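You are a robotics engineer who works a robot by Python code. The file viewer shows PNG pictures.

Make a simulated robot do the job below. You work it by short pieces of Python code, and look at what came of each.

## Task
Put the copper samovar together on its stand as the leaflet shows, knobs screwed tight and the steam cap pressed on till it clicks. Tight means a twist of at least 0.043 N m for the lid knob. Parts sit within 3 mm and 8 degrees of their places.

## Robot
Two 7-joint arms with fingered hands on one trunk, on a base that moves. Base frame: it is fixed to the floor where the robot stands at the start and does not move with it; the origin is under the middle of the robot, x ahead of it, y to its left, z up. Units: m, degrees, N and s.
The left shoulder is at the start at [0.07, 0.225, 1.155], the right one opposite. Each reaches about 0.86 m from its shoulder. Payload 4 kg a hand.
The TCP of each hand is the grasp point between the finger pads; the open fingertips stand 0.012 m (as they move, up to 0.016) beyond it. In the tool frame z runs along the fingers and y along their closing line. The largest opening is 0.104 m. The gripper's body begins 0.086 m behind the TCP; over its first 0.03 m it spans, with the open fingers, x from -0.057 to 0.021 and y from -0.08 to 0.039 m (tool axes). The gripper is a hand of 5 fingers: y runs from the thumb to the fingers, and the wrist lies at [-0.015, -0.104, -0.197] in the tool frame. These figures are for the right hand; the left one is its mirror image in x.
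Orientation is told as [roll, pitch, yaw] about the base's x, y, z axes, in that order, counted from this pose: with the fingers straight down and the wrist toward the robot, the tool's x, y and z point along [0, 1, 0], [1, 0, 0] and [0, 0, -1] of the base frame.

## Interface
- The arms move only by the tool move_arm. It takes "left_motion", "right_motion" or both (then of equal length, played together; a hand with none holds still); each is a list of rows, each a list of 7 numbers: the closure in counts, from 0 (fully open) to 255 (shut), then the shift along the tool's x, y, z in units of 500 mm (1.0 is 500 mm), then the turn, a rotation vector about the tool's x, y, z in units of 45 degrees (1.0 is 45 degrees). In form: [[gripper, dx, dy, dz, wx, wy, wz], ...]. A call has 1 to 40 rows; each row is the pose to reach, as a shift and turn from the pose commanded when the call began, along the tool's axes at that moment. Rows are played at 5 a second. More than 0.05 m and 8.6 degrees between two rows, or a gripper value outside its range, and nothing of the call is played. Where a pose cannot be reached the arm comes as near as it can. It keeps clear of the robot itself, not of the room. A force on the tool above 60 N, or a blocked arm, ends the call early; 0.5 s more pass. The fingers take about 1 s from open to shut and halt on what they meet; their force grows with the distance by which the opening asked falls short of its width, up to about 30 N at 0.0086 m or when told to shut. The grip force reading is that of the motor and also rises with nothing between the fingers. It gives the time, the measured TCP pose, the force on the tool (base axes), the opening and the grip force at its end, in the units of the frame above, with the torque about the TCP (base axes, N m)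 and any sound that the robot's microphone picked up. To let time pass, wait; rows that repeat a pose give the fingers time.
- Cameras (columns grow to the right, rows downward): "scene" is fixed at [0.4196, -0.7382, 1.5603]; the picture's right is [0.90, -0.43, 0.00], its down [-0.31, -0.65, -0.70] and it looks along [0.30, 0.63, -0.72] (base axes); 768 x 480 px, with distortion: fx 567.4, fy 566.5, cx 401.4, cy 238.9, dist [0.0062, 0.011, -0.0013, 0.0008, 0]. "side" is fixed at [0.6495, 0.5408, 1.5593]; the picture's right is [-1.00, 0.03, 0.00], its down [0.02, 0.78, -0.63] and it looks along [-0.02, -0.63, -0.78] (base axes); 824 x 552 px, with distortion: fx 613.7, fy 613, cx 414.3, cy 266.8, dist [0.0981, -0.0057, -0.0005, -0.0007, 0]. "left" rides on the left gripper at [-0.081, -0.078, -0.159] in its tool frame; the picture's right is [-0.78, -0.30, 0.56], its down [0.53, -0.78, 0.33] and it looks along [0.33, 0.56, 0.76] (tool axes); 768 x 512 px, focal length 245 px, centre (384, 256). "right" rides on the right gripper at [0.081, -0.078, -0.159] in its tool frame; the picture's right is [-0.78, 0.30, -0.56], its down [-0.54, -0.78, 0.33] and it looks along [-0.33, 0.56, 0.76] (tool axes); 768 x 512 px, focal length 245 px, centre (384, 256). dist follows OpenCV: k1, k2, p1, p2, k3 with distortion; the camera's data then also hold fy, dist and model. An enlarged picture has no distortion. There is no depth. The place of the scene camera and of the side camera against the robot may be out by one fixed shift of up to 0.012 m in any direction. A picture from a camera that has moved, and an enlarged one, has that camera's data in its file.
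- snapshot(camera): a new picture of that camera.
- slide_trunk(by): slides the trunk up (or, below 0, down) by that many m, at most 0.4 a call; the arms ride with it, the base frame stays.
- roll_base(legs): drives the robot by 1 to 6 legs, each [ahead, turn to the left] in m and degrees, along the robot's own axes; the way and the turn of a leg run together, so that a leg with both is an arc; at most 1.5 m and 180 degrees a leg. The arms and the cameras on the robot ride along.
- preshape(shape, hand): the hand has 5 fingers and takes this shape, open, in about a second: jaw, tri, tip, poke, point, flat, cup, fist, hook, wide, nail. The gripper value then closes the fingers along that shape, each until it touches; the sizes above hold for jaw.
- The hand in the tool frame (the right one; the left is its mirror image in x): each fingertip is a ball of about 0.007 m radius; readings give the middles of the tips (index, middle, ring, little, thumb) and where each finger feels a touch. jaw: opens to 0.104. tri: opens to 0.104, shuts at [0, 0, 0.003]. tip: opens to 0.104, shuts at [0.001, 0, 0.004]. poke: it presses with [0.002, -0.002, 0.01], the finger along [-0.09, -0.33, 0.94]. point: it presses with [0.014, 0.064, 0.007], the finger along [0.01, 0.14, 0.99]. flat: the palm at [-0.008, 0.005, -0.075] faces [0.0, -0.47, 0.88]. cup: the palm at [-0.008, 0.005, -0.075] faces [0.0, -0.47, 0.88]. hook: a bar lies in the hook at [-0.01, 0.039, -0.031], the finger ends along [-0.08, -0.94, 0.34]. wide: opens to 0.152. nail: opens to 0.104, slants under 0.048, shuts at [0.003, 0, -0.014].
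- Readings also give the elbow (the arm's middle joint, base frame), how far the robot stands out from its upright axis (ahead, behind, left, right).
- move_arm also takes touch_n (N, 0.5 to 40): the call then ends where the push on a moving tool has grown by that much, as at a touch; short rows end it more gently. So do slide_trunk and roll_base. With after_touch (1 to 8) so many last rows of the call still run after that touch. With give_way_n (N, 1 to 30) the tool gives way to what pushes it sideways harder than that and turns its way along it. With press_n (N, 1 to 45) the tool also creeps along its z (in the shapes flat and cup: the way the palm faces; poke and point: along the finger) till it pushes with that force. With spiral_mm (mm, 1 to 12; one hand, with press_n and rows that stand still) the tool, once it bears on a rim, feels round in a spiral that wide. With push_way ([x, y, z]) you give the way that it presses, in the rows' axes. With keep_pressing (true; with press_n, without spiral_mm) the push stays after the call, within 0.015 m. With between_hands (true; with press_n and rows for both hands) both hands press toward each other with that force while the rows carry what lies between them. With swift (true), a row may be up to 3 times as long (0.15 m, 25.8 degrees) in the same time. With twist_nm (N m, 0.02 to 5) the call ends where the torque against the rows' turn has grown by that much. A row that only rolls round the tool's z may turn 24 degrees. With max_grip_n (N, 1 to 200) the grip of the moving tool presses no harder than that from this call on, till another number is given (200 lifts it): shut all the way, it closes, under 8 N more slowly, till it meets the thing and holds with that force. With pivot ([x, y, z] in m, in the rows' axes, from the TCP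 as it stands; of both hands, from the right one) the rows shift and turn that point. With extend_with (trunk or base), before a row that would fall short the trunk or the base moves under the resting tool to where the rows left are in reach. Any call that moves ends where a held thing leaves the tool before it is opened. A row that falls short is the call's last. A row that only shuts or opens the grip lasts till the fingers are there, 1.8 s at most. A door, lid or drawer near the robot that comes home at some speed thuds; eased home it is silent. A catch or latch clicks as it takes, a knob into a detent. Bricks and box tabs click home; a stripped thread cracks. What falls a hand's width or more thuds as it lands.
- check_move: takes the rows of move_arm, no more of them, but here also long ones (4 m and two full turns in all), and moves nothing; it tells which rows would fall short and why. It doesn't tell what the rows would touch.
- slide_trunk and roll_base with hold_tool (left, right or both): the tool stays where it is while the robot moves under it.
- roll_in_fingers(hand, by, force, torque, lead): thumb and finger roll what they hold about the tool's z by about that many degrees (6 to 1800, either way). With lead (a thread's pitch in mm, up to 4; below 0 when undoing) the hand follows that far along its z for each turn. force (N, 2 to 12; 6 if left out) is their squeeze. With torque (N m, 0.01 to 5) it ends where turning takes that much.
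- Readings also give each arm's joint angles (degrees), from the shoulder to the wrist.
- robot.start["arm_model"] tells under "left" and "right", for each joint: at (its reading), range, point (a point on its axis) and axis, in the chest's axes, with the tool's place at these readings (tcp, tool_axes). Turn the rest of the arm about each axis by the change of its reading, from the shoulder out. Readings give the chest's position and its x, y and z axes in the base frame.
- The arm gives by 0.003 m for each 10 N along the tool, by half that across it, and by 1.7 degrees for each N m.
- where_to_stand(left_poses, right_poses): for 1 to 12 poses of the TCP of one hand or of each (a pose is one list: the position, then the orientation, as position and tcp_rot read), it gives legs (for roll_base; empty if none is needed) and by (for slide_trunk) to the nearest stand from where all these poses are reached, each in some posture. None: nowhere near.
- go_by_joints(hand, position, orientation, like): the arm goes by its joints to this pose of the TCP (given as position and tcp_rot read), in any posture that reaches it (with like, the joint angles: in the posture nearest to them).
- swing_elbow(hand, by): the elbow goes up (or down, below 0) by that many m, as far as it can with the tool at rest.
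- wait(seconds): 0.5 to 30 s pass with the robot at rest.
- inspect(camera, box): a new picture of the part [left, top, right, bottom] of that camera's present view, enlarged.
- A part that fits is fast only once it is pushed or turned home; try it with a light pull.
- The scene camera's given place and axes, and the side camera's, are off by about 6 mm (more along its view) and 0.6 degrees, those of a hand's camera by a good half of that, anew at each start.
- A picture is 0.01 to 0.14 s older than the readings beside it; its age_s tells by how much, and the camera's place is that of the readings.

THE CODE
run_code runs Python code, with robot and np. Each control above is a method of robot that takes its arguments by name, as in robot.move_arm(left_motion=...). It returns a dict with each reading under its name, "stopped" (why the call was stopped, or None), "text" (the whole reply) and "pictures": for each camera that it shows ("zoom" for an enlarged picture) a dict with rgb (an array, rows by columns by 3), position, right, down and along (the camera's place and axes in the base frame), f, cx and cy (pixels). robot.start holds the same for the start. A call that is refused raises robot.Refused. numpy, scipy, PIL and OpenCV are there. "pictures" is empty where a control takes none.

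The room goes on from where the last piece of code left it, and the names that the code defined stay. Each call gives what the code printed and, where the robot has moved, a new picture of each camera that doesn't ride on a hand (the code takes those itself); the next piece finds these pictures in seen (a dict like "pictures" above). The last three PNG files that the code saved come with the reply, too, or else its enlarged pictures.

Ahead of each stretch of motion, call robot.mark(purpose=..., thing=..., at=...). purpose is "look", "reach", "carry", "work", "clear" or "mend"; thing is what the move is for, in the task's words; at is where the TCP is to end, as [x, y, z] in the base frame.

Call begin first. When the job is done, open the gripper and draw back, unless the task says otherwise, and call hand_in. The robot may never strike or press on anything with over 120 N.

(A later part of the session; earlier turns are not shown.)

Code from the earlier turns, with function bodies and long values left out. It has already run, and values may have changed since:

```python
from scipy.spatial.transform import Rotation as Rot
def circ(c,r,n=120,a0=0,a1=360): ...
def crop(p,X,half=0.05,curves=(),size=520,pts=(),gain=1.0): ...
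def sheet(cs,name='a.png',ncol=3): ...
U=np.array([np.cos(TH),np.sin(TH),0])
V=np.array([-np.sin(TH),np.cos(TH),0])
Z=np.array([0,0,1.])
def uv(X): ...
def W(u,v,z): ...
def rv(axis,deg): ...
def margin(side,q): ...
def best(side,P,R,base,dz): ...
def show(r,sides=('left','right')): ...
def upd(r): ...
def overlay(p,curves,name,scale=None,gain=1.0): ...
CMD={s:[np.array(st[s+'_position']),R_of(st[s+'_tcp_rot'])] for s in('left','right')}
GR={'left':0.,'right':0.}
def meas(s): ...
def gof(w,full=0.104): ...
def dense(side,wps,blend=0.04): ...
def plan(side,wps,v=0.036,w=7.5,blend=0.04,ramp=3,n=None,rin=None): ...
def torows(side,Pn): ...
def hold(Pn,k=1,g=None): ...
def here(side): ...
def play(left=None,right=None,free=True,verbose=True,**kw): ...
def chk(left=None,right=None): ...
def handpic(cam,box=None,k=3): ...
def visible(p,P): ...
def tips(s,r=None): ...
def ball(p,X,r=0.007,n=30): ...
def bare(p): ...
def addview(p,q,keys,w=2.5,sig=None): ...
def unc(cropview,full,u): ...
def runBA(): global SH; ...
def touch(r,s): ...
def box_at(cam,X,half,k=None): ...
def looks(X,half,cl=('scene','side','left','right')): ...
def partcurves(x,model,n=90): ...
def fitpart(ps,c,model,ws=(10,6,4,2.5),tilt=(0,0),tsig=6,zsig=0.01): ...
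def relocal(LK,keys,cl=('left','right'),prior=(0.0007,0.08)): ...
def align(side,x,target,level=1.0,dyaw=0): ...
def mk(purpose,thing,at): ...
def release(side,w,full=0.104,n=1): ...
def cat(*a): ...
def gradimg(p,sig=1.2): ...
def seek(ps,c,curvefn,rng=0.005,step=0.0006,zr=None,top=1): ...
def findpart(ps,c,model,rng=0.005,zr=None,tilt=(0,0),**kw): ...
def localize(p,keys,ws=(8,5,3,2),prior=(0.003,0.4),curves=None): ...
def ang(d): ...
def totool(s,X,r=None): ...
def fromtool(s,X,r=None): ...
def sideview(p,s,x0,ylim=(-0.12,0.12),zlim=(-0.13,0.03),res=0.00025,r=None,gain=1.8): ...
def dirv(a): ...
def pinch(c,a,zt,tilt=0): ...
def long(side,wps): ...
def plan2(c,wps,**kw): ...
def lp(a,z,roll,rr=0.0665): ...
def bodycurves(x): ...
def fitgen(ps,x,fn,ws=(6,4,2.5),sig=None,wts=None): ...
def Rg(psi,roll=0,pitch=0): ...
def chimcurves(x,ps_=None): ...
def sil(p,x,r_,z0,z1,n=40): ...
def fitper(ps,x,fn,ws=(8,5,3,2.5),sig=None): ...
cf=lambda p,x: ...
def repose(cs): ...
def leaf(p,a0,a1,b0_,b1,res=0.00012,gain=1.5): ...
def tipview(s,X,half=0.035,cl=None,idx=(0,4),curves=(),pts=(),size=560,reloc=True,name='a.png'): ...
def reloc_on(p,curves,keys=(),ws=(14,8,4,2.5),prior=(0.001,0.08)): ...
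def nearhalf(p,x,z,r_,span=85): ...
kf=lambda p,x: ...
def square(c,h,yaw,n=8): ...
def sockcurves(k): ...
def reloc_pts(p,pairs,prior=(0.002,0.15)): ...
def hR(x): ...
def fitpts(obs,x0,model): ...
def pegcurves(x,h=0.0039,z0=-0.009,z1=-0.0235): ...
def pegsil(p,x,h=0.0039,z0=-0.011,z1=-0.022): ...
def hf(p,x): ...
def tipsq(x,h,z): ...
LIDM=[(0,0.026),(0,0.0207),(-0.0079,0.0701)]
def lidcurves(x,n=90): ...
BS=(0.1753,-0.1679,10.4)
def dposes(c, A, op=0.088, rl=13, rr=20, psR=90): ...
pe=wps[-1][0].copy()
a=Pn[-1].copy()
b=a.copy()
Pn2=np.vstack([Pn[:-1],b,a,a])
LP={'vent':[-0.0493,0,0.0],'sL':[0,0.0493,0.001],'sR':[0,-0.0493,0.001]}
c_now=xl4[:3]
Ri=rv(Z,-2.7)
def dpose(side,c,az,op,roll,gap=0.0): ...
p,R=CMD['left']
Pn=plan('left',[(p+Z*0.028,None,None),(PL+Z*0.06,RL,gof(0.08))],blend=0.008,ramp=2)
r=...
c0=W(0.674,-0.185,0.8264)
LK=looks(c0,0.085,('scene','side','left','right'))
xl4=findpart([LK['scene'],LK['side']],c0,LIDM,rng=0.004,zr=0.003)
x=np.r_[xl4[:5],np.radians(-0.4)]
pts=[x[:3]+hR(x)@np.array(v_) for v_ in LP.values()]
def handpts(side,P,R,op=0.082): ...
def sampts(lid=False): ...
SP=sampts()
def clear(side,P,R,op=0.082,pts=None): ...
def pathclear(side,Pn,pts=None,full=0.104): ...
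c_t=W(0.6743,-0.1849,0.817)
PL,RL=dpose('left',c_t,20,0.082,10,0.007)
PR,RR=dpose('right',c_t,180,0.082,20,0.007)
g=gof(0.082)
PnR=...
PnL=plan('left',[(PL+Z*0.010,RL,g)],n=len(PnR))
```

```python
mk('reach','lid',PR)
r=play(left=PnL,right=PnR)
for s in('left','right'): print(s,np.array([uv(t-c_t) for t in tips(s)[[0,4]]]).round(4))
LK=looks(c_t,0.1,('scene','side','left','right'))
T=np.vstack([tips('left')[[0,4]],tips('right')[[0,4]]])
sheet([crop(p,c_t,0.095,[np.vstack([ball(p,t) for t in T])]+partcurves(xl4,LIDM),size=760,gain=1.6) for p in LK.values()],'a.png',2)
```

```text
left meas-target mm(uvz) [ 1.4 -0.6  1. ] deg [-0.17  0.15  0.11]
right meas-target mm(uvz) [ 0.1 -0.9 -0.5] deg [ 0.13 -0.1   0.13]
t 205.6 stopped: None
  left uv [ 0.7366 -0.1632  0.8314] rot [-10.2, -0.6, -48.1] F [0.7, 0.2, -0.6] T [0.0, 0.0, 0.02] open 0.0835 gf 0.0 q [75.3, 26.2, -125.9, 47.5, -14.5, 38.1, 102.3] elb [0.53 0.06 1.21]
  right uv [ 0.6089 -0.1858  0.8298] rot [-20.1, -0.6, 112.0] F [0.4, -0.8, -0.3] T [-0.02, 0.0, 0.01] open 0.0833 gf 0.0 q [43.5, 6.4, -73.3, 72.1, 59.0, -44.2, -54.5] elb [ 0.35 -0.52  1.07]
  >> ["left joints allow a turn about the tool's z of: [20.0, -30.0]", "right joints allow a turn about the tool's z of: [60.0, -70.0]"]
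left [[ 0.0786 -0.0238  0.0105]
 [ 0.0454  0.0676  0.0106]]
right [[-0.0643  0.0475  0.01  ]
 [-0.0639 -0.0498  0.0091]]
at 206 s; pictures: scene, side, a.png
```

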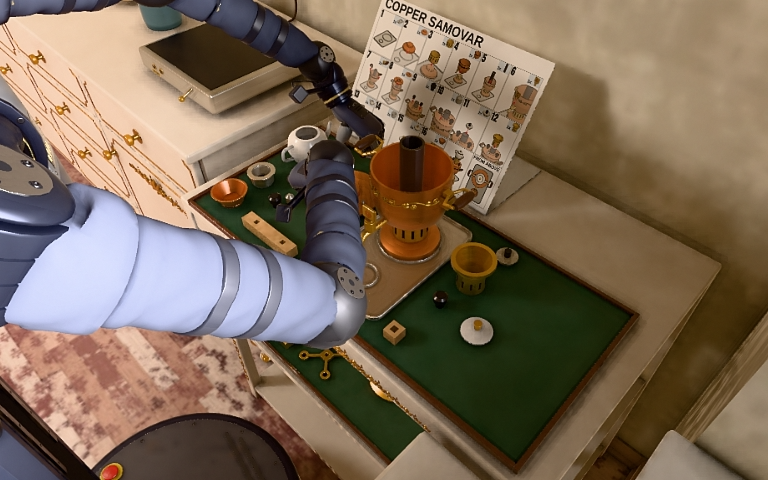

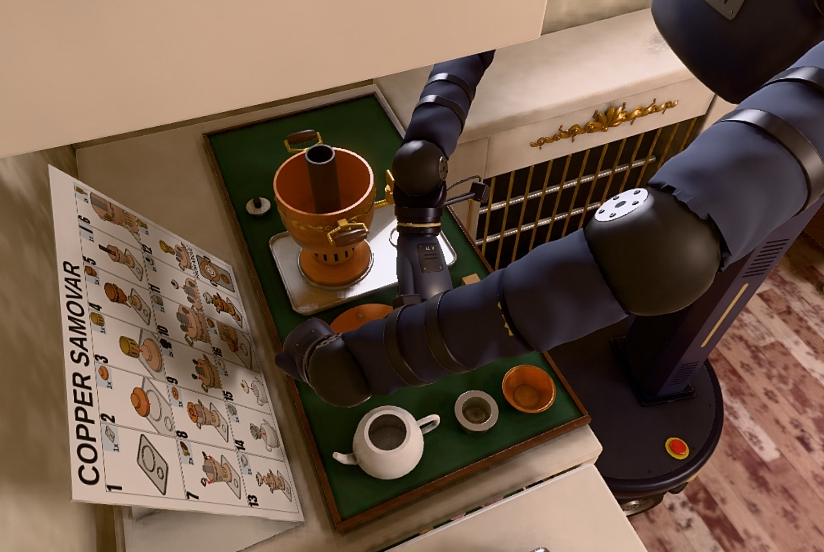

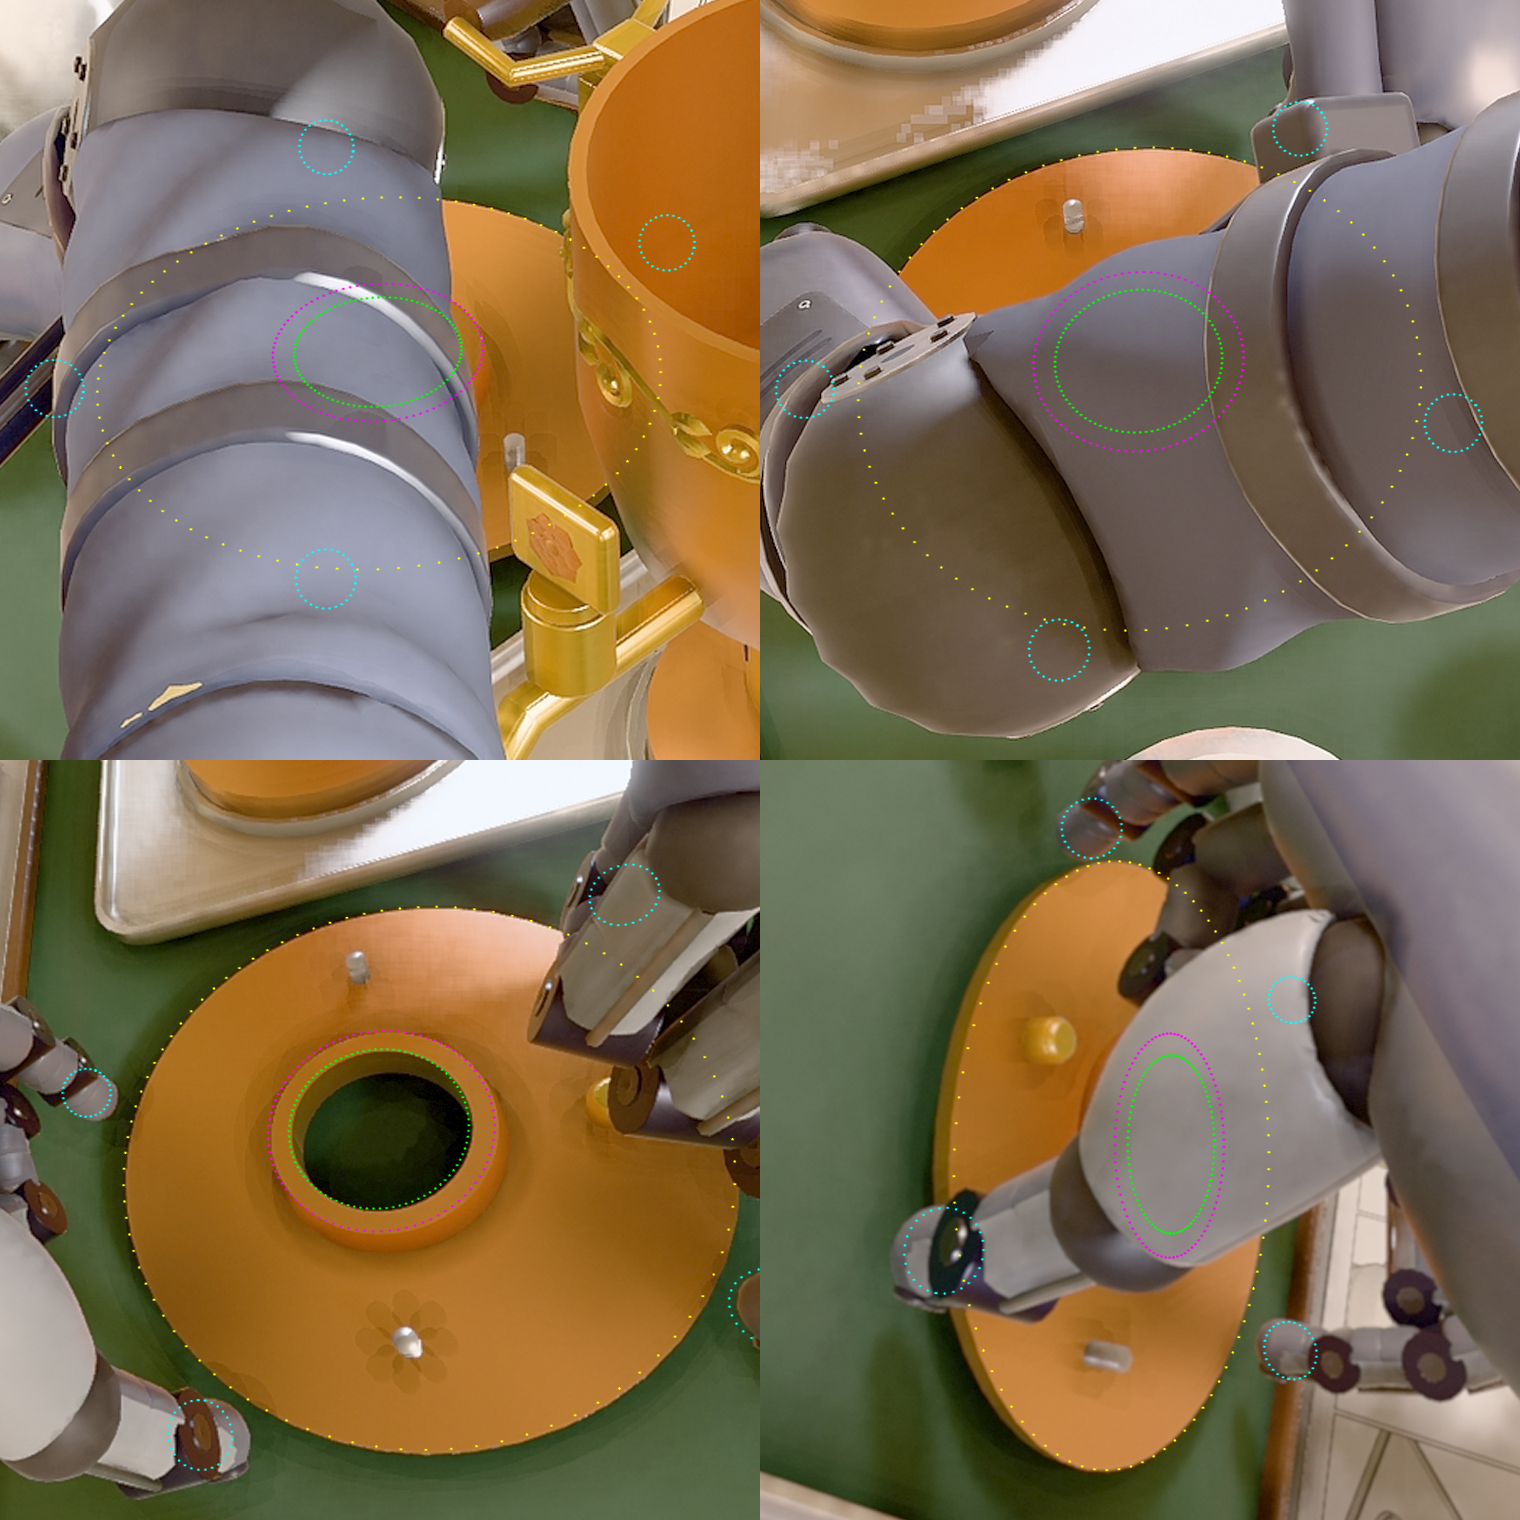

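```python
PnL=hold(plan('left',[(PL-Z*0.0008-dirv(20)*0.002,RL,None)],n=4,ramp=1),2)
PnR=hold(plan('right',[(PR-Z*0.0002+U*0.001+V*0.0005,RR,None)],n=4,ramp=1),2)
r=play(left=PnL,right=PnR,free=False);touch(r,'left');touch(r,'right')
for s in('left','right'): print(s,np.array([np.r_[uv(t-c_t),np.linalg.norm((t-c_t)[:2])] for t in tips(s)[[0,4]]]).round(4))
```

```text
left meas-target mm(uvz) [-0.6  0.4  0.7] deg [-0.08  0.18  0.11]
right meas-target mm(uvz) [-0.9  1.5 -0.5] deg [0.13 0.   0.03]
t 206.9 stopped: None
  left uv [ 0.7328 -0.163   0.8203] rot [-10.2, -0.5, -48.1] F [-0.2, -0.6, 0.3] T [0.04, 0.03, -0.01] open 0.0835 gf 0.1 q [73.5, 25.5, -125.2, 45.7, -14.3, 38.2, 101.3] elb [0.52 0.05 1.21]
  right uv [ 0.6089 -0.1829  0.8196] rot [-20.0, -0.6, 111.9] F [-0.3, 0.4, -0.4] T [-0.03, 0.01, -0.02] open 0.0833 gf 0.1 q [43.0, 5.5, -73.5, 69.9, 59.5, -43.0, -56.0] elb [ 0.35 -0.51  1.06]
  >> ["left joints allow a turn about the tool's z of: [20.0, -30.0]", "right joints allow a turn about the tool's z of: [60.0, -60.0]"]
   left_mean force: [-0.32, -0.58, 0.4]
   left_fingertips: [[0.0003, 0.0482, 0.0044], [0.0086, -0.0035, -0.048], [0.025, -0.007, -0.0545], [0.0378, -0.008, -0.0616], [0.0005, -0.049, 0.0032]]
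   left_touch: [-, -, -, -, [0.0051, -0.0534, 0.0101]]
   right_mean force: [-0.4, -0.38, 0.16]
   right_fingertips: [[-0.0002, 0.0483, 0.0036], [-0.0096, -0.0035, -0.0473], [-0.0249, -0.0075, -0.055], [-0.0357, -0.0081, -0.0616], [-0.0001, -0.049, 0.0034]]
left [[ 0.0747 -0.0235 -0.0007  0.0783]
 [ 0.0415  0.0678 -0.0004  0.0795]]
right [[-0.0641  0.0503 -0.0002  0.0815]
 [-0.0639 -0.047  -0.0011  0.0793]]
at 207 s; pictures: scene, side
```

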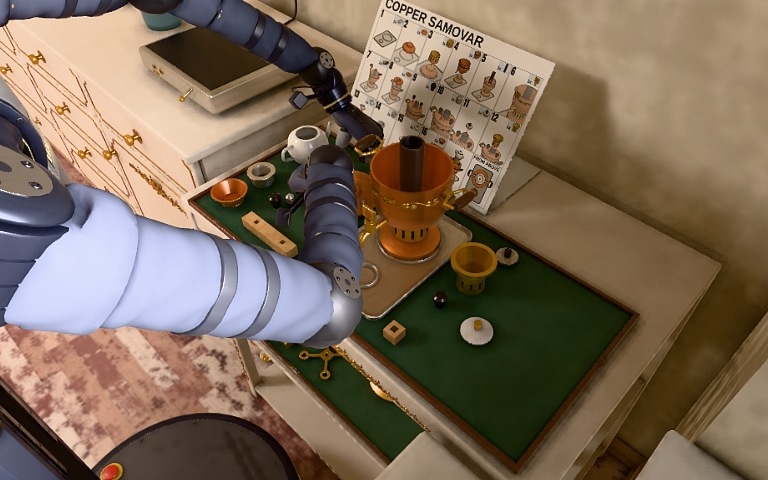

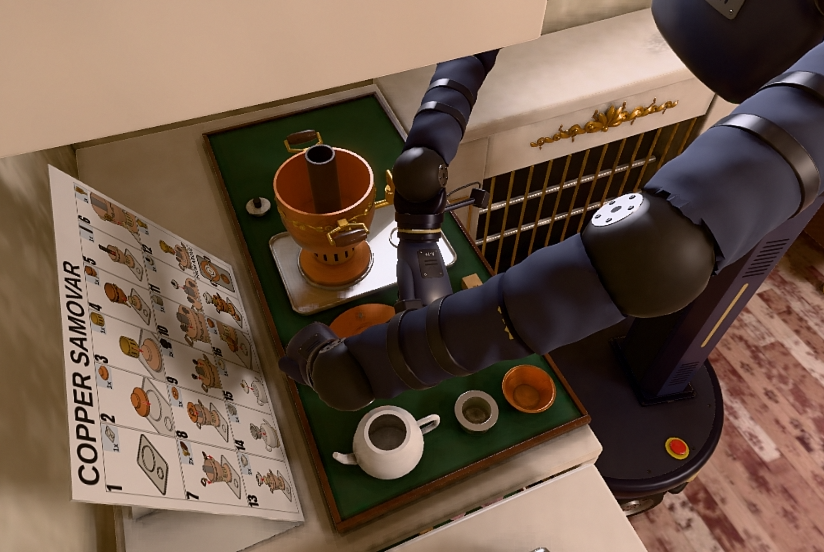

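```python
pl,Rl_=CMD['left'];pr,Rr_=CMD['right']
Rl2=Rl_@rv([1,0,0],0.3);Rr2=Rr_@rv([1,0,0],0.3)
dL=-dirv(17);dR=dirv(2)
PnL=hold(plan('left',[(pl+dL*0.002-Z*0.0002,Rl2,None),(pl+dL*0.0065-Z*0.0002,Rl2,None)],n=4,ramp=0,blend=0.0005),3)
PnR=hold(plan('right',[(pr+dR*0.0018-Z*0.001-V*0.001,Rr2,None),(pr+dR*0.0080-Z*0.001-V*0.0012,Rr2,None)],n=4,ramp=0,blend=0.0005),3)
r=play(left=PnL,right=PnR,free=False);touch(r,'left');touch(r,'right')
for s in('left','right'): print(s,np.array([np.r_[uv(t-c_t),np.linalg.norm((t-c_t)[:2])] for t in tips(s)[[0,4]]]).round(4),uv(r[s+'_mean force']).round(1))
```

```text
left meas-target mm(uvz) [0.8 0.6 0.6] deg [ 0.1  -0.28 -0.13]
right meas-target mm(uvz) [-0.6 -0.2  0.2] deg [0.01 0.1  0.03]
t 208.8 stopped: None
  left uv [ 0.728  -0.1646  0.82  ] rot [-9.7, -0.2, -48.4] F [3.6, 1.3, -0.8] T [0.0, -0.02, -0.02] open 0.0798 gf 0.0 q [74.4, 26.1, -126.1, 48.5, -14.9, 36.4, 102.0] elb [0.52 0.06 1.21]
  right uv [ 0.6172 -0.1856  0.8193] rot [-19.9, -0.2, 111.8] F [-4.2, -1.7, 1.0] T [-0.07, 0.02, 0.02] open 0.0823 gf 0.0 q [43.7, 4.6, -73.3, 67.7, 60.7, -43.2, -57.3] elb [ 0.35 -0.51  1.07]
  >> ["left joints allow a turn about the tool's z of: [20.0, -30.0]", "right joints allow a turn about the tool's z of: [60.0, -60.0]"]
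   left_mean force: [2.27, 1.71, -0.14]
   left_fingertips: [[0.0, 0.0484, 0.0032], [0.0086, -0.0035, -0.048], [0.025, -0.007, -0.0545], [0.0378, -0.008, -0.0616], [0.0008, -0.0488, 0.0036]]
   left_touch: [[-0.0044, 0.0454, 0.0035], -, -, -, [-0.0049, -0.0459, 0.004]]
   right_mean force: [-3.23, -1.28, 1.17]
   right_fingertips: [[0.0006, 0.0489, 0.0037], [-0.0096, -0.0035, -0.0473], [-0.0249, -0.0075, -0.055], [-0.0357, -0.0081, -0.0616], [-0.0001, -0.0497, 0.0029]]
   right_touch: [[-0.0033, 0.0448, 0.0046], -, -, -, [-0.0006, -0.0467, 0.006]]
left [[ 0.0697 -0.0255  0.      0.0742]
 [ 0.0373  0.0662 -0.0009  0.076 ]] [ 2.7  0.7 -0.1]
right [[-0.0565  0.0482 -0.0012  0.0743]
 [-0.0559 -0.0504 -0.0006  0.0752]] [-3.5  0.   1.2]
at 209 s; pictures: scene, side
```

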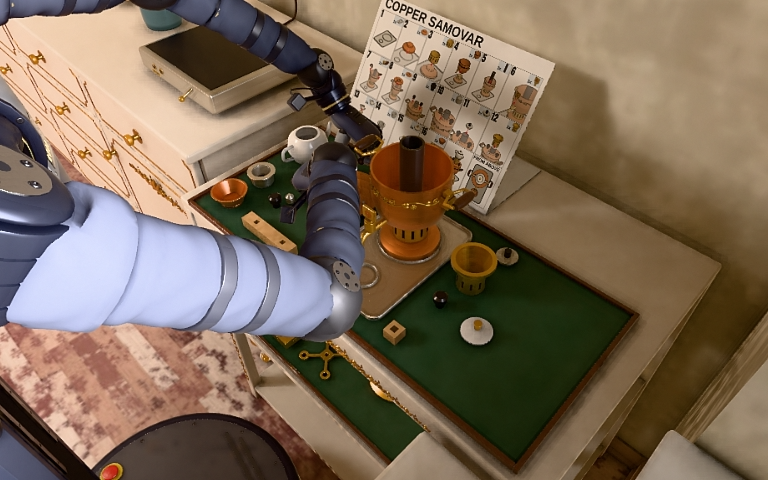

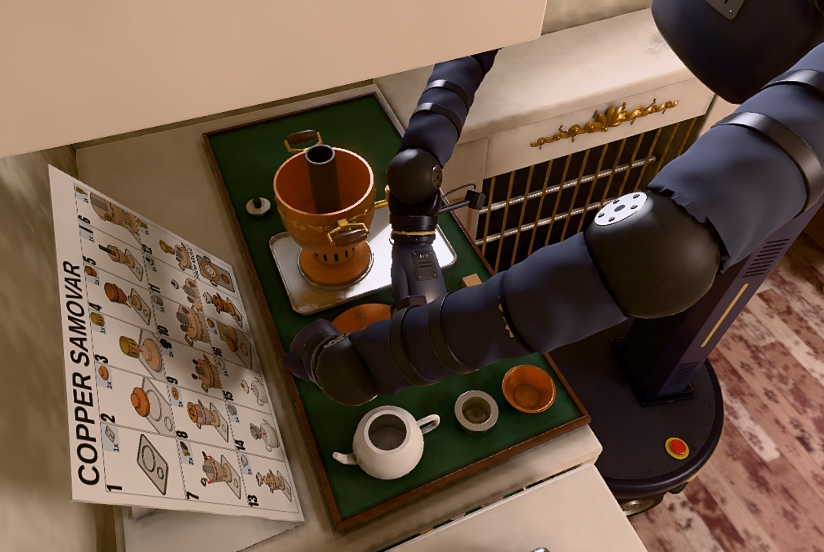

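```python
pl,Rl_=CMD['left'];pr,Rr_=CMD['right']
dL=-dirv(10);dR=dirv(10)
PnL=hold(plan('left',[(pl+dL*0.0025,None,None)],n=2,ramp=0),3)
PnR=hold(plan('right',[(pr+dR*0.0025,None,None)],n=2,ramp=0),3)
r=play(left=PnL,right=PnR,free=False);touch(r,'left');touch(r,'right')
for s in('left','right'): print(s,np.array([np.r_[uv(t-c_t),np.linalg.norm((t-c_t)[:2])] for t in tips(s)[[0,4]]]).round(4),uv(r[s+'_mean force']).round(1))
if uv(r['left_mean force'])[0]>7:
    mk('carry','lid',W(0.6706,-0.3584,0.99))
    pl,Rl_=CMD['left'];pr,Rr_=CMD['right']
    PnL=hold(plan('left',[(pl+Z*0.008,None,None)],n=3,ramp=1),3)
    PnR=hold(plan('right',[(pr+Z*0.008,None,None)],n=3,ramp=1),3)
    r=play(left=PnL,right=PnR,free=False);touch(r,'left');touch(r,'right')
    for s in('left','right'): print(s,np.array([np.r_[uv(t-c_t),np.linalg.norm((t-c_t)[:2])] for t in tips(s)[[0,4]]]).round(4),uv(r[s+'_mean force']).round(1))
LK=looks(c_t,0.1,('scene','side','left','right'))
T=np.vstack([tips('left')[[0,4]],tips('right')[[0,4]]])
sheet([crop(p,c_t,0.095,[np.vstack([ball(p,t) for t in T])]+partcurves(xl4+np.r_[0,0,0.007,0,0],LIDM),size=760,gain=1.6) for p in LK.values()],'a.png',2)
```

```text
left meas-target mm(uvz) [4.1 0.7 1.9] deg [ 0.27 -0.75  0.07]
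right meas-target mm(uvz) [-3.5  0.5  0.8] deg [-0.09  0.4   0.43]
t 210.3 stopped: None
  left uv [ 0.7289 -0.165   0.8213] rot [-9.2, -0.2, -48.2] F [8.0, 3.3, 0.1] T [0.01, -0.02, -0.01] open 0.083 gf 3.1 q [74.7, 26.4, -126.2, 49.0, -15.1, 35.8, 102.1] elb [0.53 0.06 1.21]
  right uv [ 0.6167 -0.1844  0.8199] rot [-19.6, -0.1, 112.2] F [-7.8, -4.5, 3.0] T [-0.05, -0.02, 0.1] open 0.0843 gf 9.8 q [43.9, 4.3, -73.2, 67.4, 61.2, -43.4, -57.9] elb [ 0.35 -0.51  1.07]
  >> ["left joints allow a turn about the tool's z of: [20.0, -30.0]", "right joints allow a turn about the tool's z of: [60.0, -60.0]"]
   left_mean force: [6.99, 3.07, 0.37]
   left_fingertips: [[0.0012, 0.0439, 0.0057], [0.0085, -0.0045, -0.0537], [0.0253, -0.0072, -0.0615], [0.0354, -0.0078, -0.0665], [0.0036, -0.0415, 0.0038]]
   left_touch: [[-0.0027, 0.0414, 0.0041], -, -, -, [-0.0014, -0.0384, 0.0053]]
   right_mean force: [-6.57, -3.05, 3.56]
   right_fingertips: [[0.0021, 0.0467, 0.0047], [-0.0087, -0.0031, -0.0575], [-0.0247, -0.006, -0.064], [-0.036, -0.0076, -0.0694], [0.002, -0.0484, 0.0025]]
   right_touch: [[0.0, 0.0445, 0.0058], -, -, -, [0.0002, -0.0472, 0.0063]]
left [[ 0.0699 -0.0212 -0.0014  0.0731]
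 [ 0.0431  0.0599 -0.0002  0.0738]] [7.6 0.3 0.4]
right [[-0.0584  0.0472 -0.0022  0.0751]
 [-0.0582 -0.0479 -0.0002  0.0754]] [-7.2 -0.4  3.6]
left meas-target mm(uvz) [ 2.6 -0.2  0.3] deg [ 0.42 -0.27  0.17]
right meas-target mm(uvz) [-1.3 -0.1 -0.7] deg [0.11 0.3  0.23]
t 212.0 stopped: None
  left uv [ 0.7273 -0.1659  0.8277] rot [-9.6, 0.1, -48.1] F [5.1, 0.2, -0.1] T [0.13, 0.08, 0.05] open 0.085 gf 5.1 q [76.2, 27.0, -127.1, 51.4, -15.4, 35.1, 103.6] elb [0.52 0.06 1.22]
  right uv [ 0.6189 -0.1851  0.8264] rot [-19.7, -0.3, 112.0] F [-3.1, -2.2, 0.4] T [0.05, 0.05, 0.08] open 0.0847 gf 5.2 q [44.2, 4.7, -73.0, 68.3, 60.9, -44.0, -56.9] elb [ 0.35 -0.51  1.07]
  >> ["left joints allow a turn about the tool's z of: [20.0, -30.0]", "right joints allow a turn about the tool's z of: [60.0, -60.0]"]
   left_mean force: [5.23, 1.53, 0.17]
   left_fingertips: [[0.0013, 0.0509, 0.0042], [0.0095, -0.0037, -0.0544], [0.0244, -0.006, -0.0623], [0.036, -0.0069, -0.0668], [0.0025, -0.048, 0.0029]]
   left_touch: [[-0.0005, 0.0468, 0.0039], -, -, -, [0.001, -0.0449, 0.0084]]
   right_mean force: [-4.91, -1.91, -0.03]
   right_fingertips: [[0.0007, 0.0449, 0.0049], [-0.0092, -0.0027, -0.0558], [-0.0248, -0.0049, -0.0632], [-0.0358, -0.0068, -0.068], [0.0019, -0.0452, 0.0038]]
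   right_touch: [[-0.0016, 0.0418, 0.0077], -, -, -, [-0.0024, -0.0413, 0.006]]
left [[ 0.0711 -0.0285  0.0063  0.0766]
 [ 0.0383  0.0648  0.0075  0.0752]] [ 5.4 -0.5  0.2]
right [[-0.0546  0.0448  0.0048  0.0706]
 [-0.0556 -0.0453  0.0049  0.0718]] [-5.3  0.  -0. ]
at 212 s; pictures: scene, side, a.png
```

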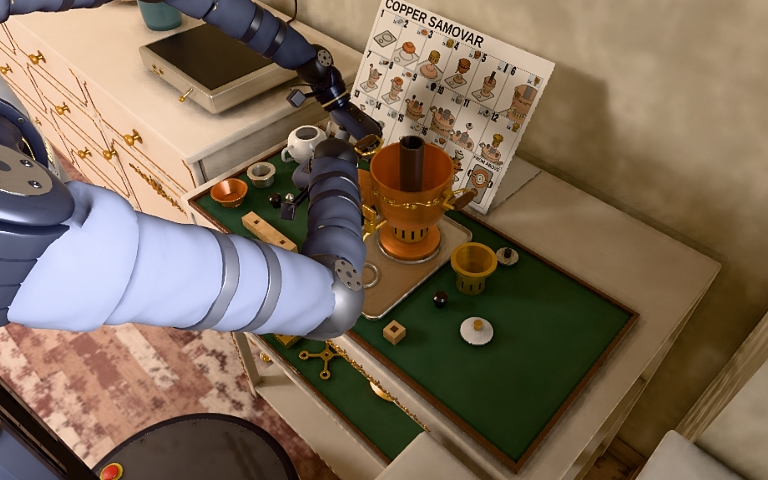

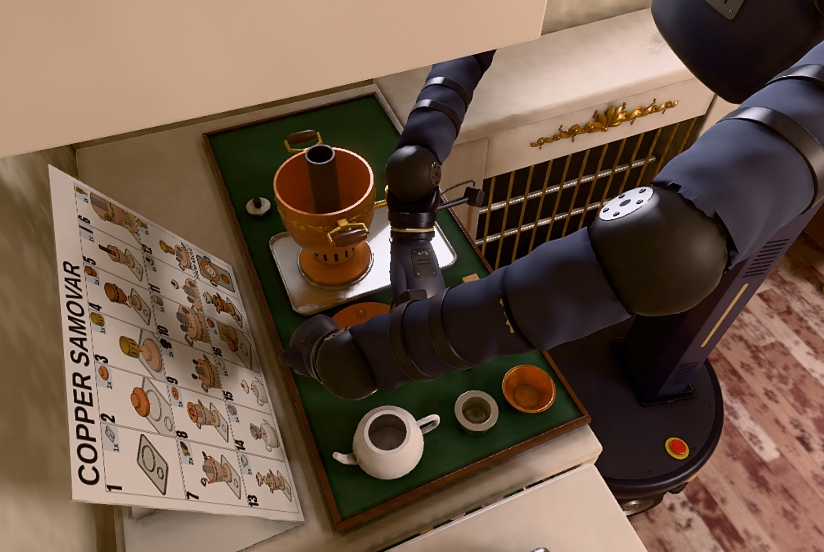

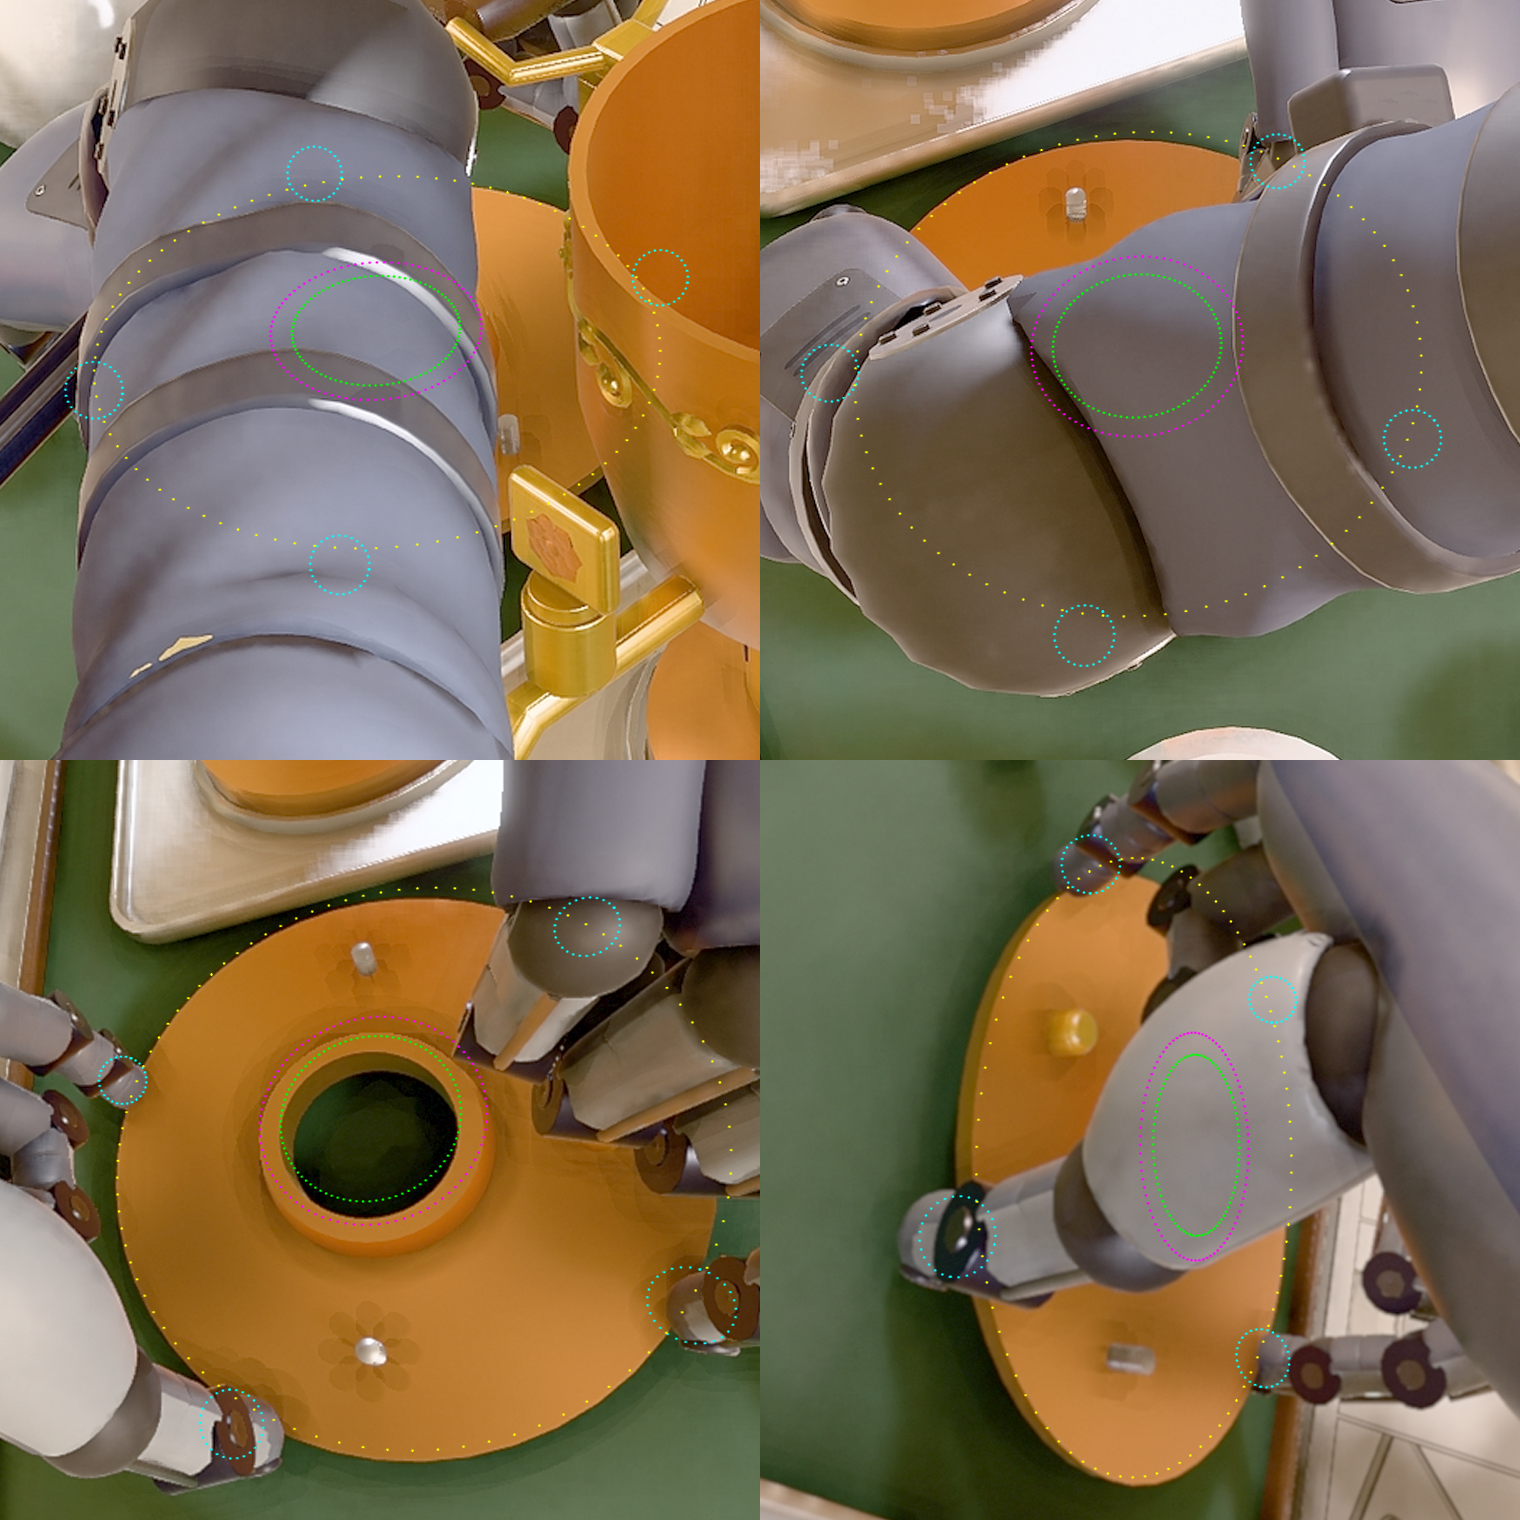

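```python
LK=looks(c_t,0.1,('scene','side','left','right'))
trayk=None
pL=LK['left']
x5=findpart([pL],W(0.6743,-0.1849,0.8295),LIDM,rng=0.003,zr=0.004,tilt=(0,0),tsig=20)
x6=fitpart([pL,LK['side'],LK['right']],x5[:3],LIDM,ws=(8,5,3),tilt=x5[3:5],tsig=20)
cs=[]
for s in('left','right'):
    for i in(0,4):
        t=tips(s)[i]
        for c in('left','right'):
            p=box_at(c,t,0.03)
            cs.append(crop(p,t,0.022,[ball(p,t)]+partcurves(x6,LIDM+[(-0.0119,0.0701)],400),size=400,gain=1.7))
sheet(cs,'a.png',4)
```

```text
fit uvz [ 0.6757 -0.1825  0.8293] tilt about u,v deg [-3.1  -1.34] inl 0.93 263
fit uvz [ 0.6757 -0.1825  0.8294] tilt about u,v deg [-3.19 -1.49] inl 0.69 495
at 212 s; pictures: a.png
```

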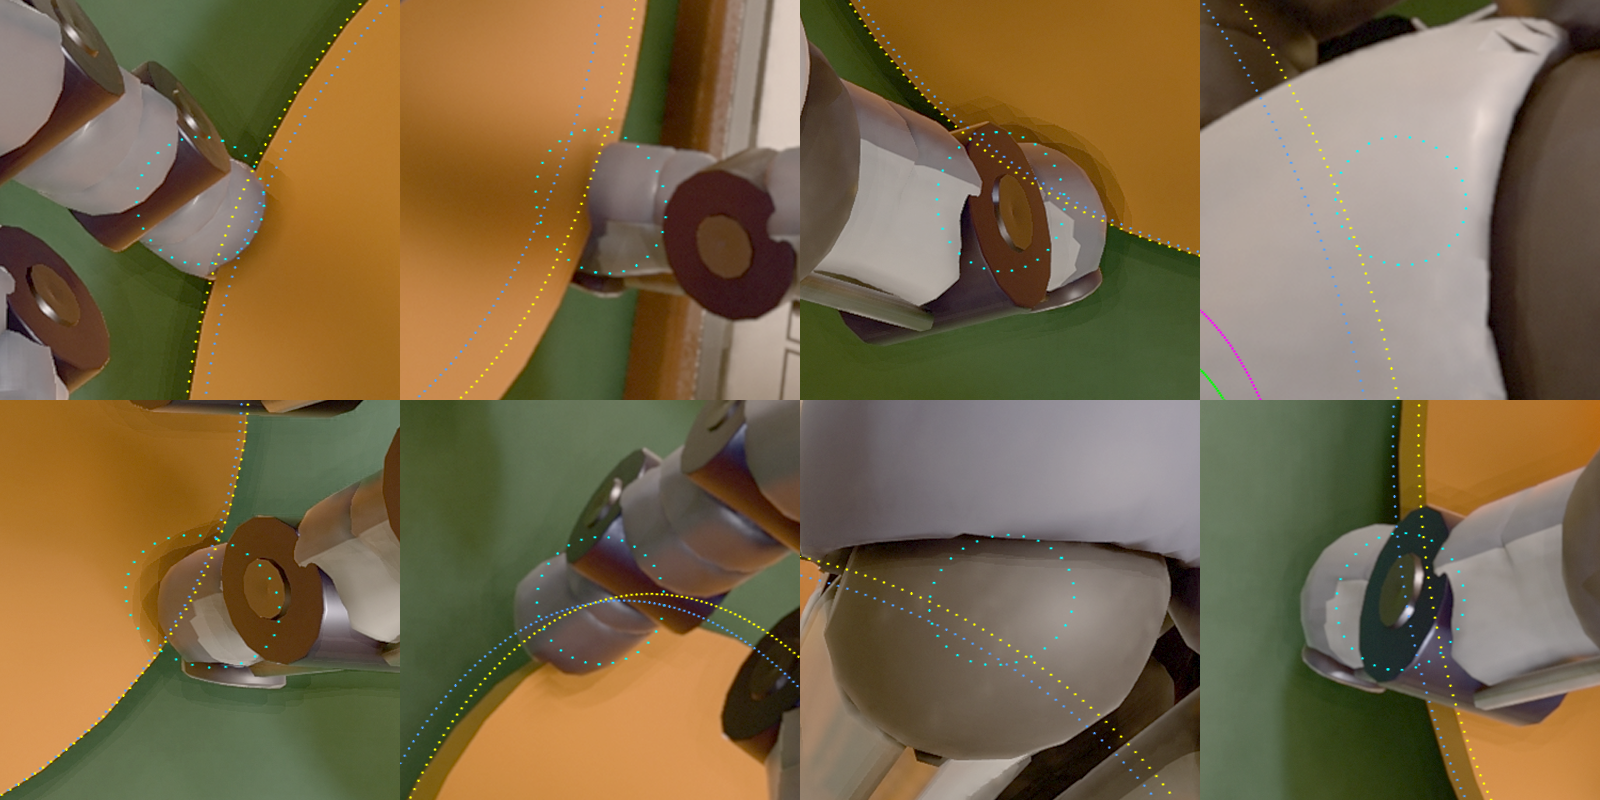

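```python
mk('mend','lid',CMD['left'][0]+Z*0.06)
pl,Rl_=CMD['left'];pr,Rr_=CMD['right']
aL=dirv(15);aR=-dirv(3)
PnL=plan('left',[(pl+aL*0.002-Z*0.0055,None,None)],n=3,ramp=0);PnR=plan('right',[(pr+aR*0.002-Z*0.0055,None,None)],n=3,ramp=0)
def ext(Pn,d,g=None,n=1):
    q0=Pn[-1].copy();o=[]
    for i in range(1,n+1):
        q=q0.copy();q[:3]+=np.array(d)*i/n
        if g is not None:q[6]=q0[6]+(g-q0[6])*i/n
        o.append(q)
    return np.vstack([Pn]+o)
PnL=hold(ext(PnL,aL*0.008-Z*0.0005,gof(0.088),2),1);PnR=hold(ext(PnR,aR*0.007-Z*0.0005,gof(0.088),2),1)
r=play(left=PnL,right=PnR);touch(r,'left');touch(r,'right')
LK=looks(c_t,0.1,('scene','side','left','right'))
x5=findpart([LK['left']],W(0.675,-0.183,0.8264),LIDM,rng=0.004,zr=0.002,tilt=(0,0),tsig=20)
x=np.r_[x5[:5],np.radians(-0.4)]
pts=[x[:3]+hR(x)@np.array(v_) for v_ in LP.values()]
sheet([crop(p,c_t,0.095,partcurves(x5,LIDM),size=760,gain=1.6,pts=pts) for p in(LK['left'],LK['right'])],'a.png',2)
```

```text
left meas-target mm(uvz) [-1.2  0.1  0.3] deg [ 0.07 -0.19 -0.23]
right meas-target mm(uvz) [ 1.  -0.4  0.4] deg [ 0.11  0.1  -0.07]
t 213.7 stopped: None
  left uv [ 0.7332 -0.163   0.8217] rot [-9.8, -0.2, -48.5] F [0.5, 1.3, -0.5] T [0.0, -0.02, 0.01] open 0.0878 gf 0.2 q [74.0, 25.5, -125.7, 46.1, -14.8, 38.2, 101.8] elb [0.53 0.05 1.21]
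  right uv [ 0.6123 -0.1858  0.8215] rot [-19.9, -0.3, 111.7] F [-0.2, 0.8, 0.1] T [-0.02, 0.01, 0.01] open 0.0903 gf 0.0 q [43.2, 5.4, -73.3, 69.6, 59.5, -43.4, -56.0] elb [ 0.35 -0.51  1.07]
  >> ["left joints allow a turn about the tool's z of: [20.0, -30.0]", "right joints allow a turn about the tool's z of: [60.0, -60.0]"]
   left_fingertips: [[-0.0001, 0.0512, 0.0038], [0.0099, -0.0052, -0.0473], [0.0249, -0.0069, -0.0561], [0.0377, -0.0072, -0.0633], [0.0, -0.0514, 0.0029]]
   right_fingertips: [[0.0004, 0.0503, 0.0046], [-0.0091, -0.0041, -0.049], [-0.0251, -0.0073, -0.0596], [-0.0363, -0.0071, -0.0661], [0.0008, -0.0512, 0.0043]]
fit uvz [ 0.6762 -0.1851  0.8267] tilt about u,v deg [-0.1   0.11] inl 0.97 263
at 214 s; pictures: scene, side, a.png
```

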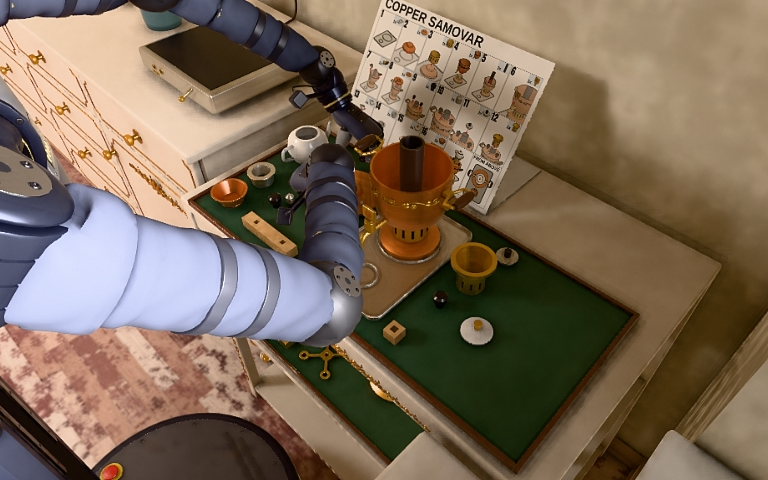

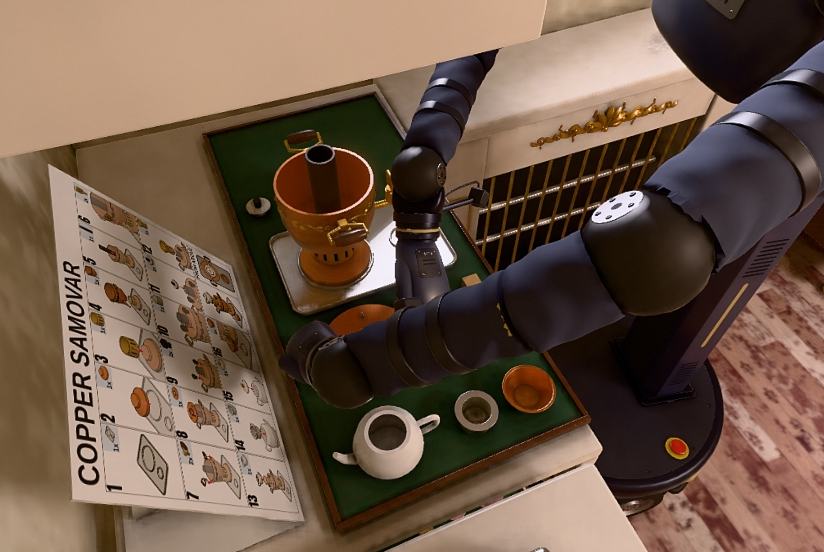

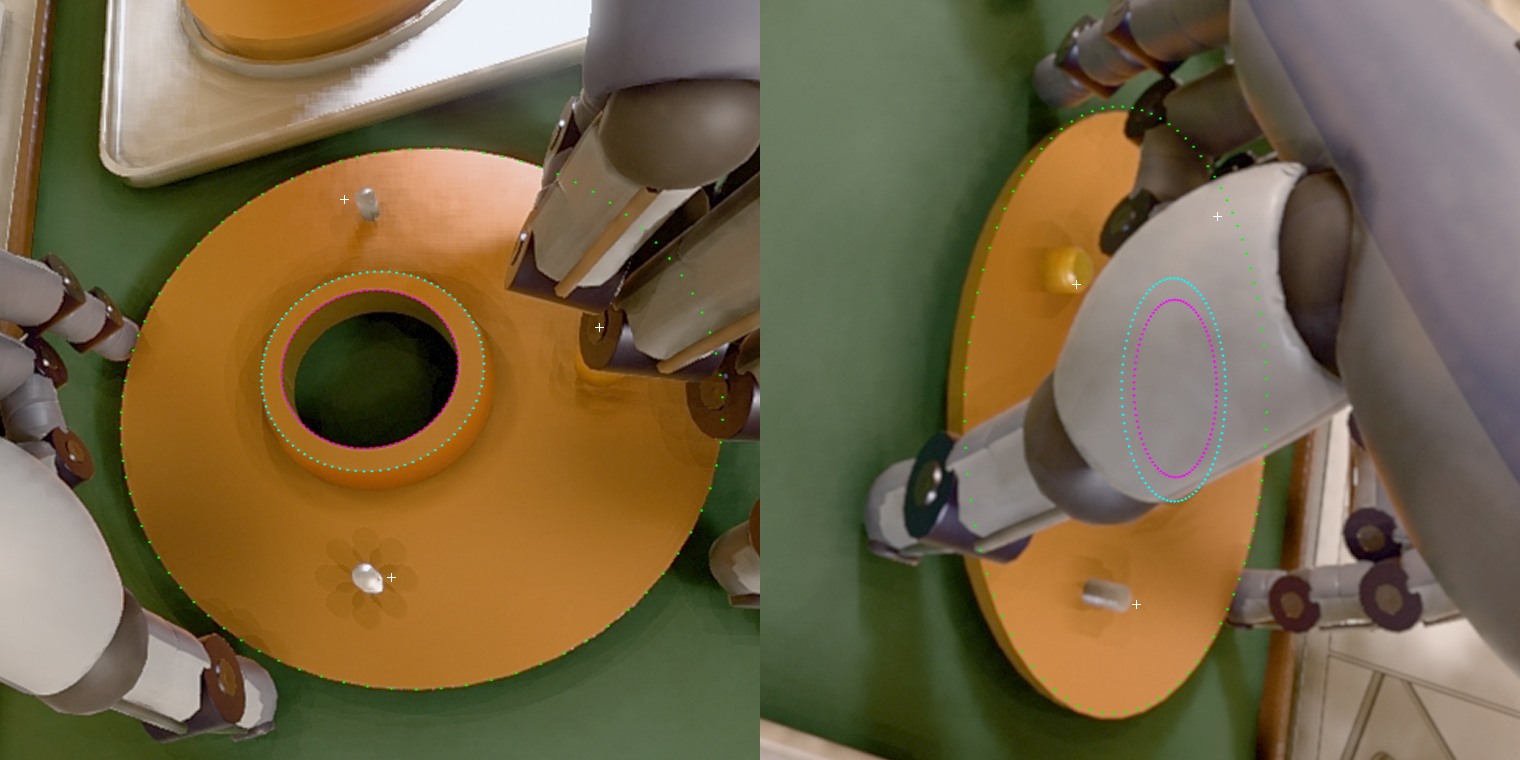

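```python
A0=W(0.6706,-0.3584,0)
def supp(az,rr,z,pitch=-55,op=0.035):
    R=Rg(az+180,0,pitch);h=(op+0.0163)/2
    return A0+dirv(az)*rr+Z*z-R@np.array([0,-h,0.003]),R
for az in(-135,-145,-155):
  for pitch in(-40,-55):
    o=[]
    for rr,z in[(0.1,1.01),(0.06,1.013),(0.077,0.982)]:
        P,R=supp(az,rr,z,pitch);m,q,e=best('right',P,R,BS,0.147);X,rad=handpts('right',P,R,0.035)
        D=np.linalg.norm(X[3:,None]-SP[None],axis=2)-rad[3:,None];D[9:12]=1
        i,j=np.unravel_index(D.argmin(),D.shape)
        o.append((round(m),q.round(0).tolist(),uv(e).round(2).tolist(),round(D.min()*1000),int(i)+3,uv(SP[j]).round(3).tolist()))
    print(az,pitch,*o,sep='\n   ')
for ps in(-70,-90,-110):
    R=Rg(ps,0,-7.5)
    print(ps,[round(best('left',c-R[:,1]*0.044,R,BS,0.147)[0]) for c in(W(0.676,-0.185,0.823),W(0.676,-0.16,1.05),W(0.6706,-0.358,1.04))])
```

```text
-135
   -40
   (38, [71.0, 57.0, -100.0, 106.0, 56.0, 9.0, 14.0], [0.25, -0.75, 1.23], 52, 3, [0.655, -0.371, 1.03])
   (42, [68.0, 51.0, -95.0, 102.0, 58.0, 5.0, 13.0], [0.28, -0.73, 1.22], 31, 3, [0.655, -0.371, 1.03])
   (43, [64.0, 52.0, -94.0, 101.0, 50.0, 8.0, 18.0], [0.27, -0.74, 1.2], 19, 3, [0.655, -0.371, 1.03])
-135
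   -55
   (42, [36.0, 55.0, -64.0, 102.0, 17.0, 20.0, 39.0], [0.2, -0.73, 1.14], 60, 15, [0.622, -0.406, 0.984])
   (46, [35.0, 47.0, -59.0, 98.0, -0.0, 16.0, 54.0], [0.22, -0.71, 1.11], 37, 15, [0.622, -0.406, 0.984])
   (48, [35.0, 49.0, -63.0, 96.0, 12.0, 21.0, 40.0], [0.22, -0.71, 1.12], 26, 15, [0.622, -0.406, 0.984])
-145
   -40
   (29, [20.0, 45.0, -38.0, 115.0, 52.0, -22.0, -5.0], [0.18, -0.69, 1.08], 52, 3, [0.655, -0.371, 1.03])
   (34, [23.0, 37.0, -38.0, 110.0, 51.0, -26.0, -7.0], [0.21, -0.66, 1.06], 31, 3, [0.655, -0.371, 1.03])
   (35, [18.0, 38.0, -37.0, 109.0, 56.0, -23.0, -15.0], [0.19, -0.66, 1.05], 19, 3, [0.655, -0.371, 1.03])
-145
   -55
   (33, [18.0, 49.0, -45.0, 111.0, 30.0, 5.0, 16.0], [0.16, -0.71, 1.09], 60, 15, [0.613, -0.395, 0.984])
   (38, [24.0, 43.0, -49.0, 106.0, 35.0, 2.0, 11.0], [0.2, -0.69, 1.08], 37, 15, [0.613, -0.395, 0.984])
   (40, [21.0, 44.0, -49.0, 104.0, 28.0, 8.0, 16.0], [0.18, -0.69, 1.08], 26, 15, [0.613, -0.395, 0.984])
-155
   -40
   (23, [-0.0, 4.0, -6.0, 121.0, 40.0, -51.0, -31.0], [0.14, -0.48, 0.97], 52, 3, [0.652, -0.366, 1.03])
   (29, [8.0, 12.0, -16.0, 115.0, 35.0, -44.0, -17.0], [0.17, -0.53, 0.98], 31, 3, [0.652, -0.366, 1.03])
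   (30, [2.0, 11.0, -14.0, 114.0, 39.0, -40.0, -25.0], [0.15, -0.52, 0.98], 19, 3, [0.652, -0.366, 1.03])
-155
   -55
   (27, [-5.0, 18.0, -14.0, 117.0, 62.0, -21.0, -43.0], [0.1, -0.55, 0.99], 60, 15, [0.61, -0.389, 0.984])
   (32, [1.0, 13.0, -15.0, 112.0, 58.0, -23.0, -42.0], [0.14, -0.53, 0.98], 37, 15, [0.61, -0.389, 0.984])
   (34, [-2.0, 17.0, -17.0, 110.0, 70.0, -18.0, -53.0], [0.12, -0.54, 0.98], 26, 15, [0.61, -0.389, 0.984])
-70 [64, 40, 48]
-90 [59, 50, 54]
-110 [38, 37, 44]
at 214 s; pictures: none, as the robot has not moved
```

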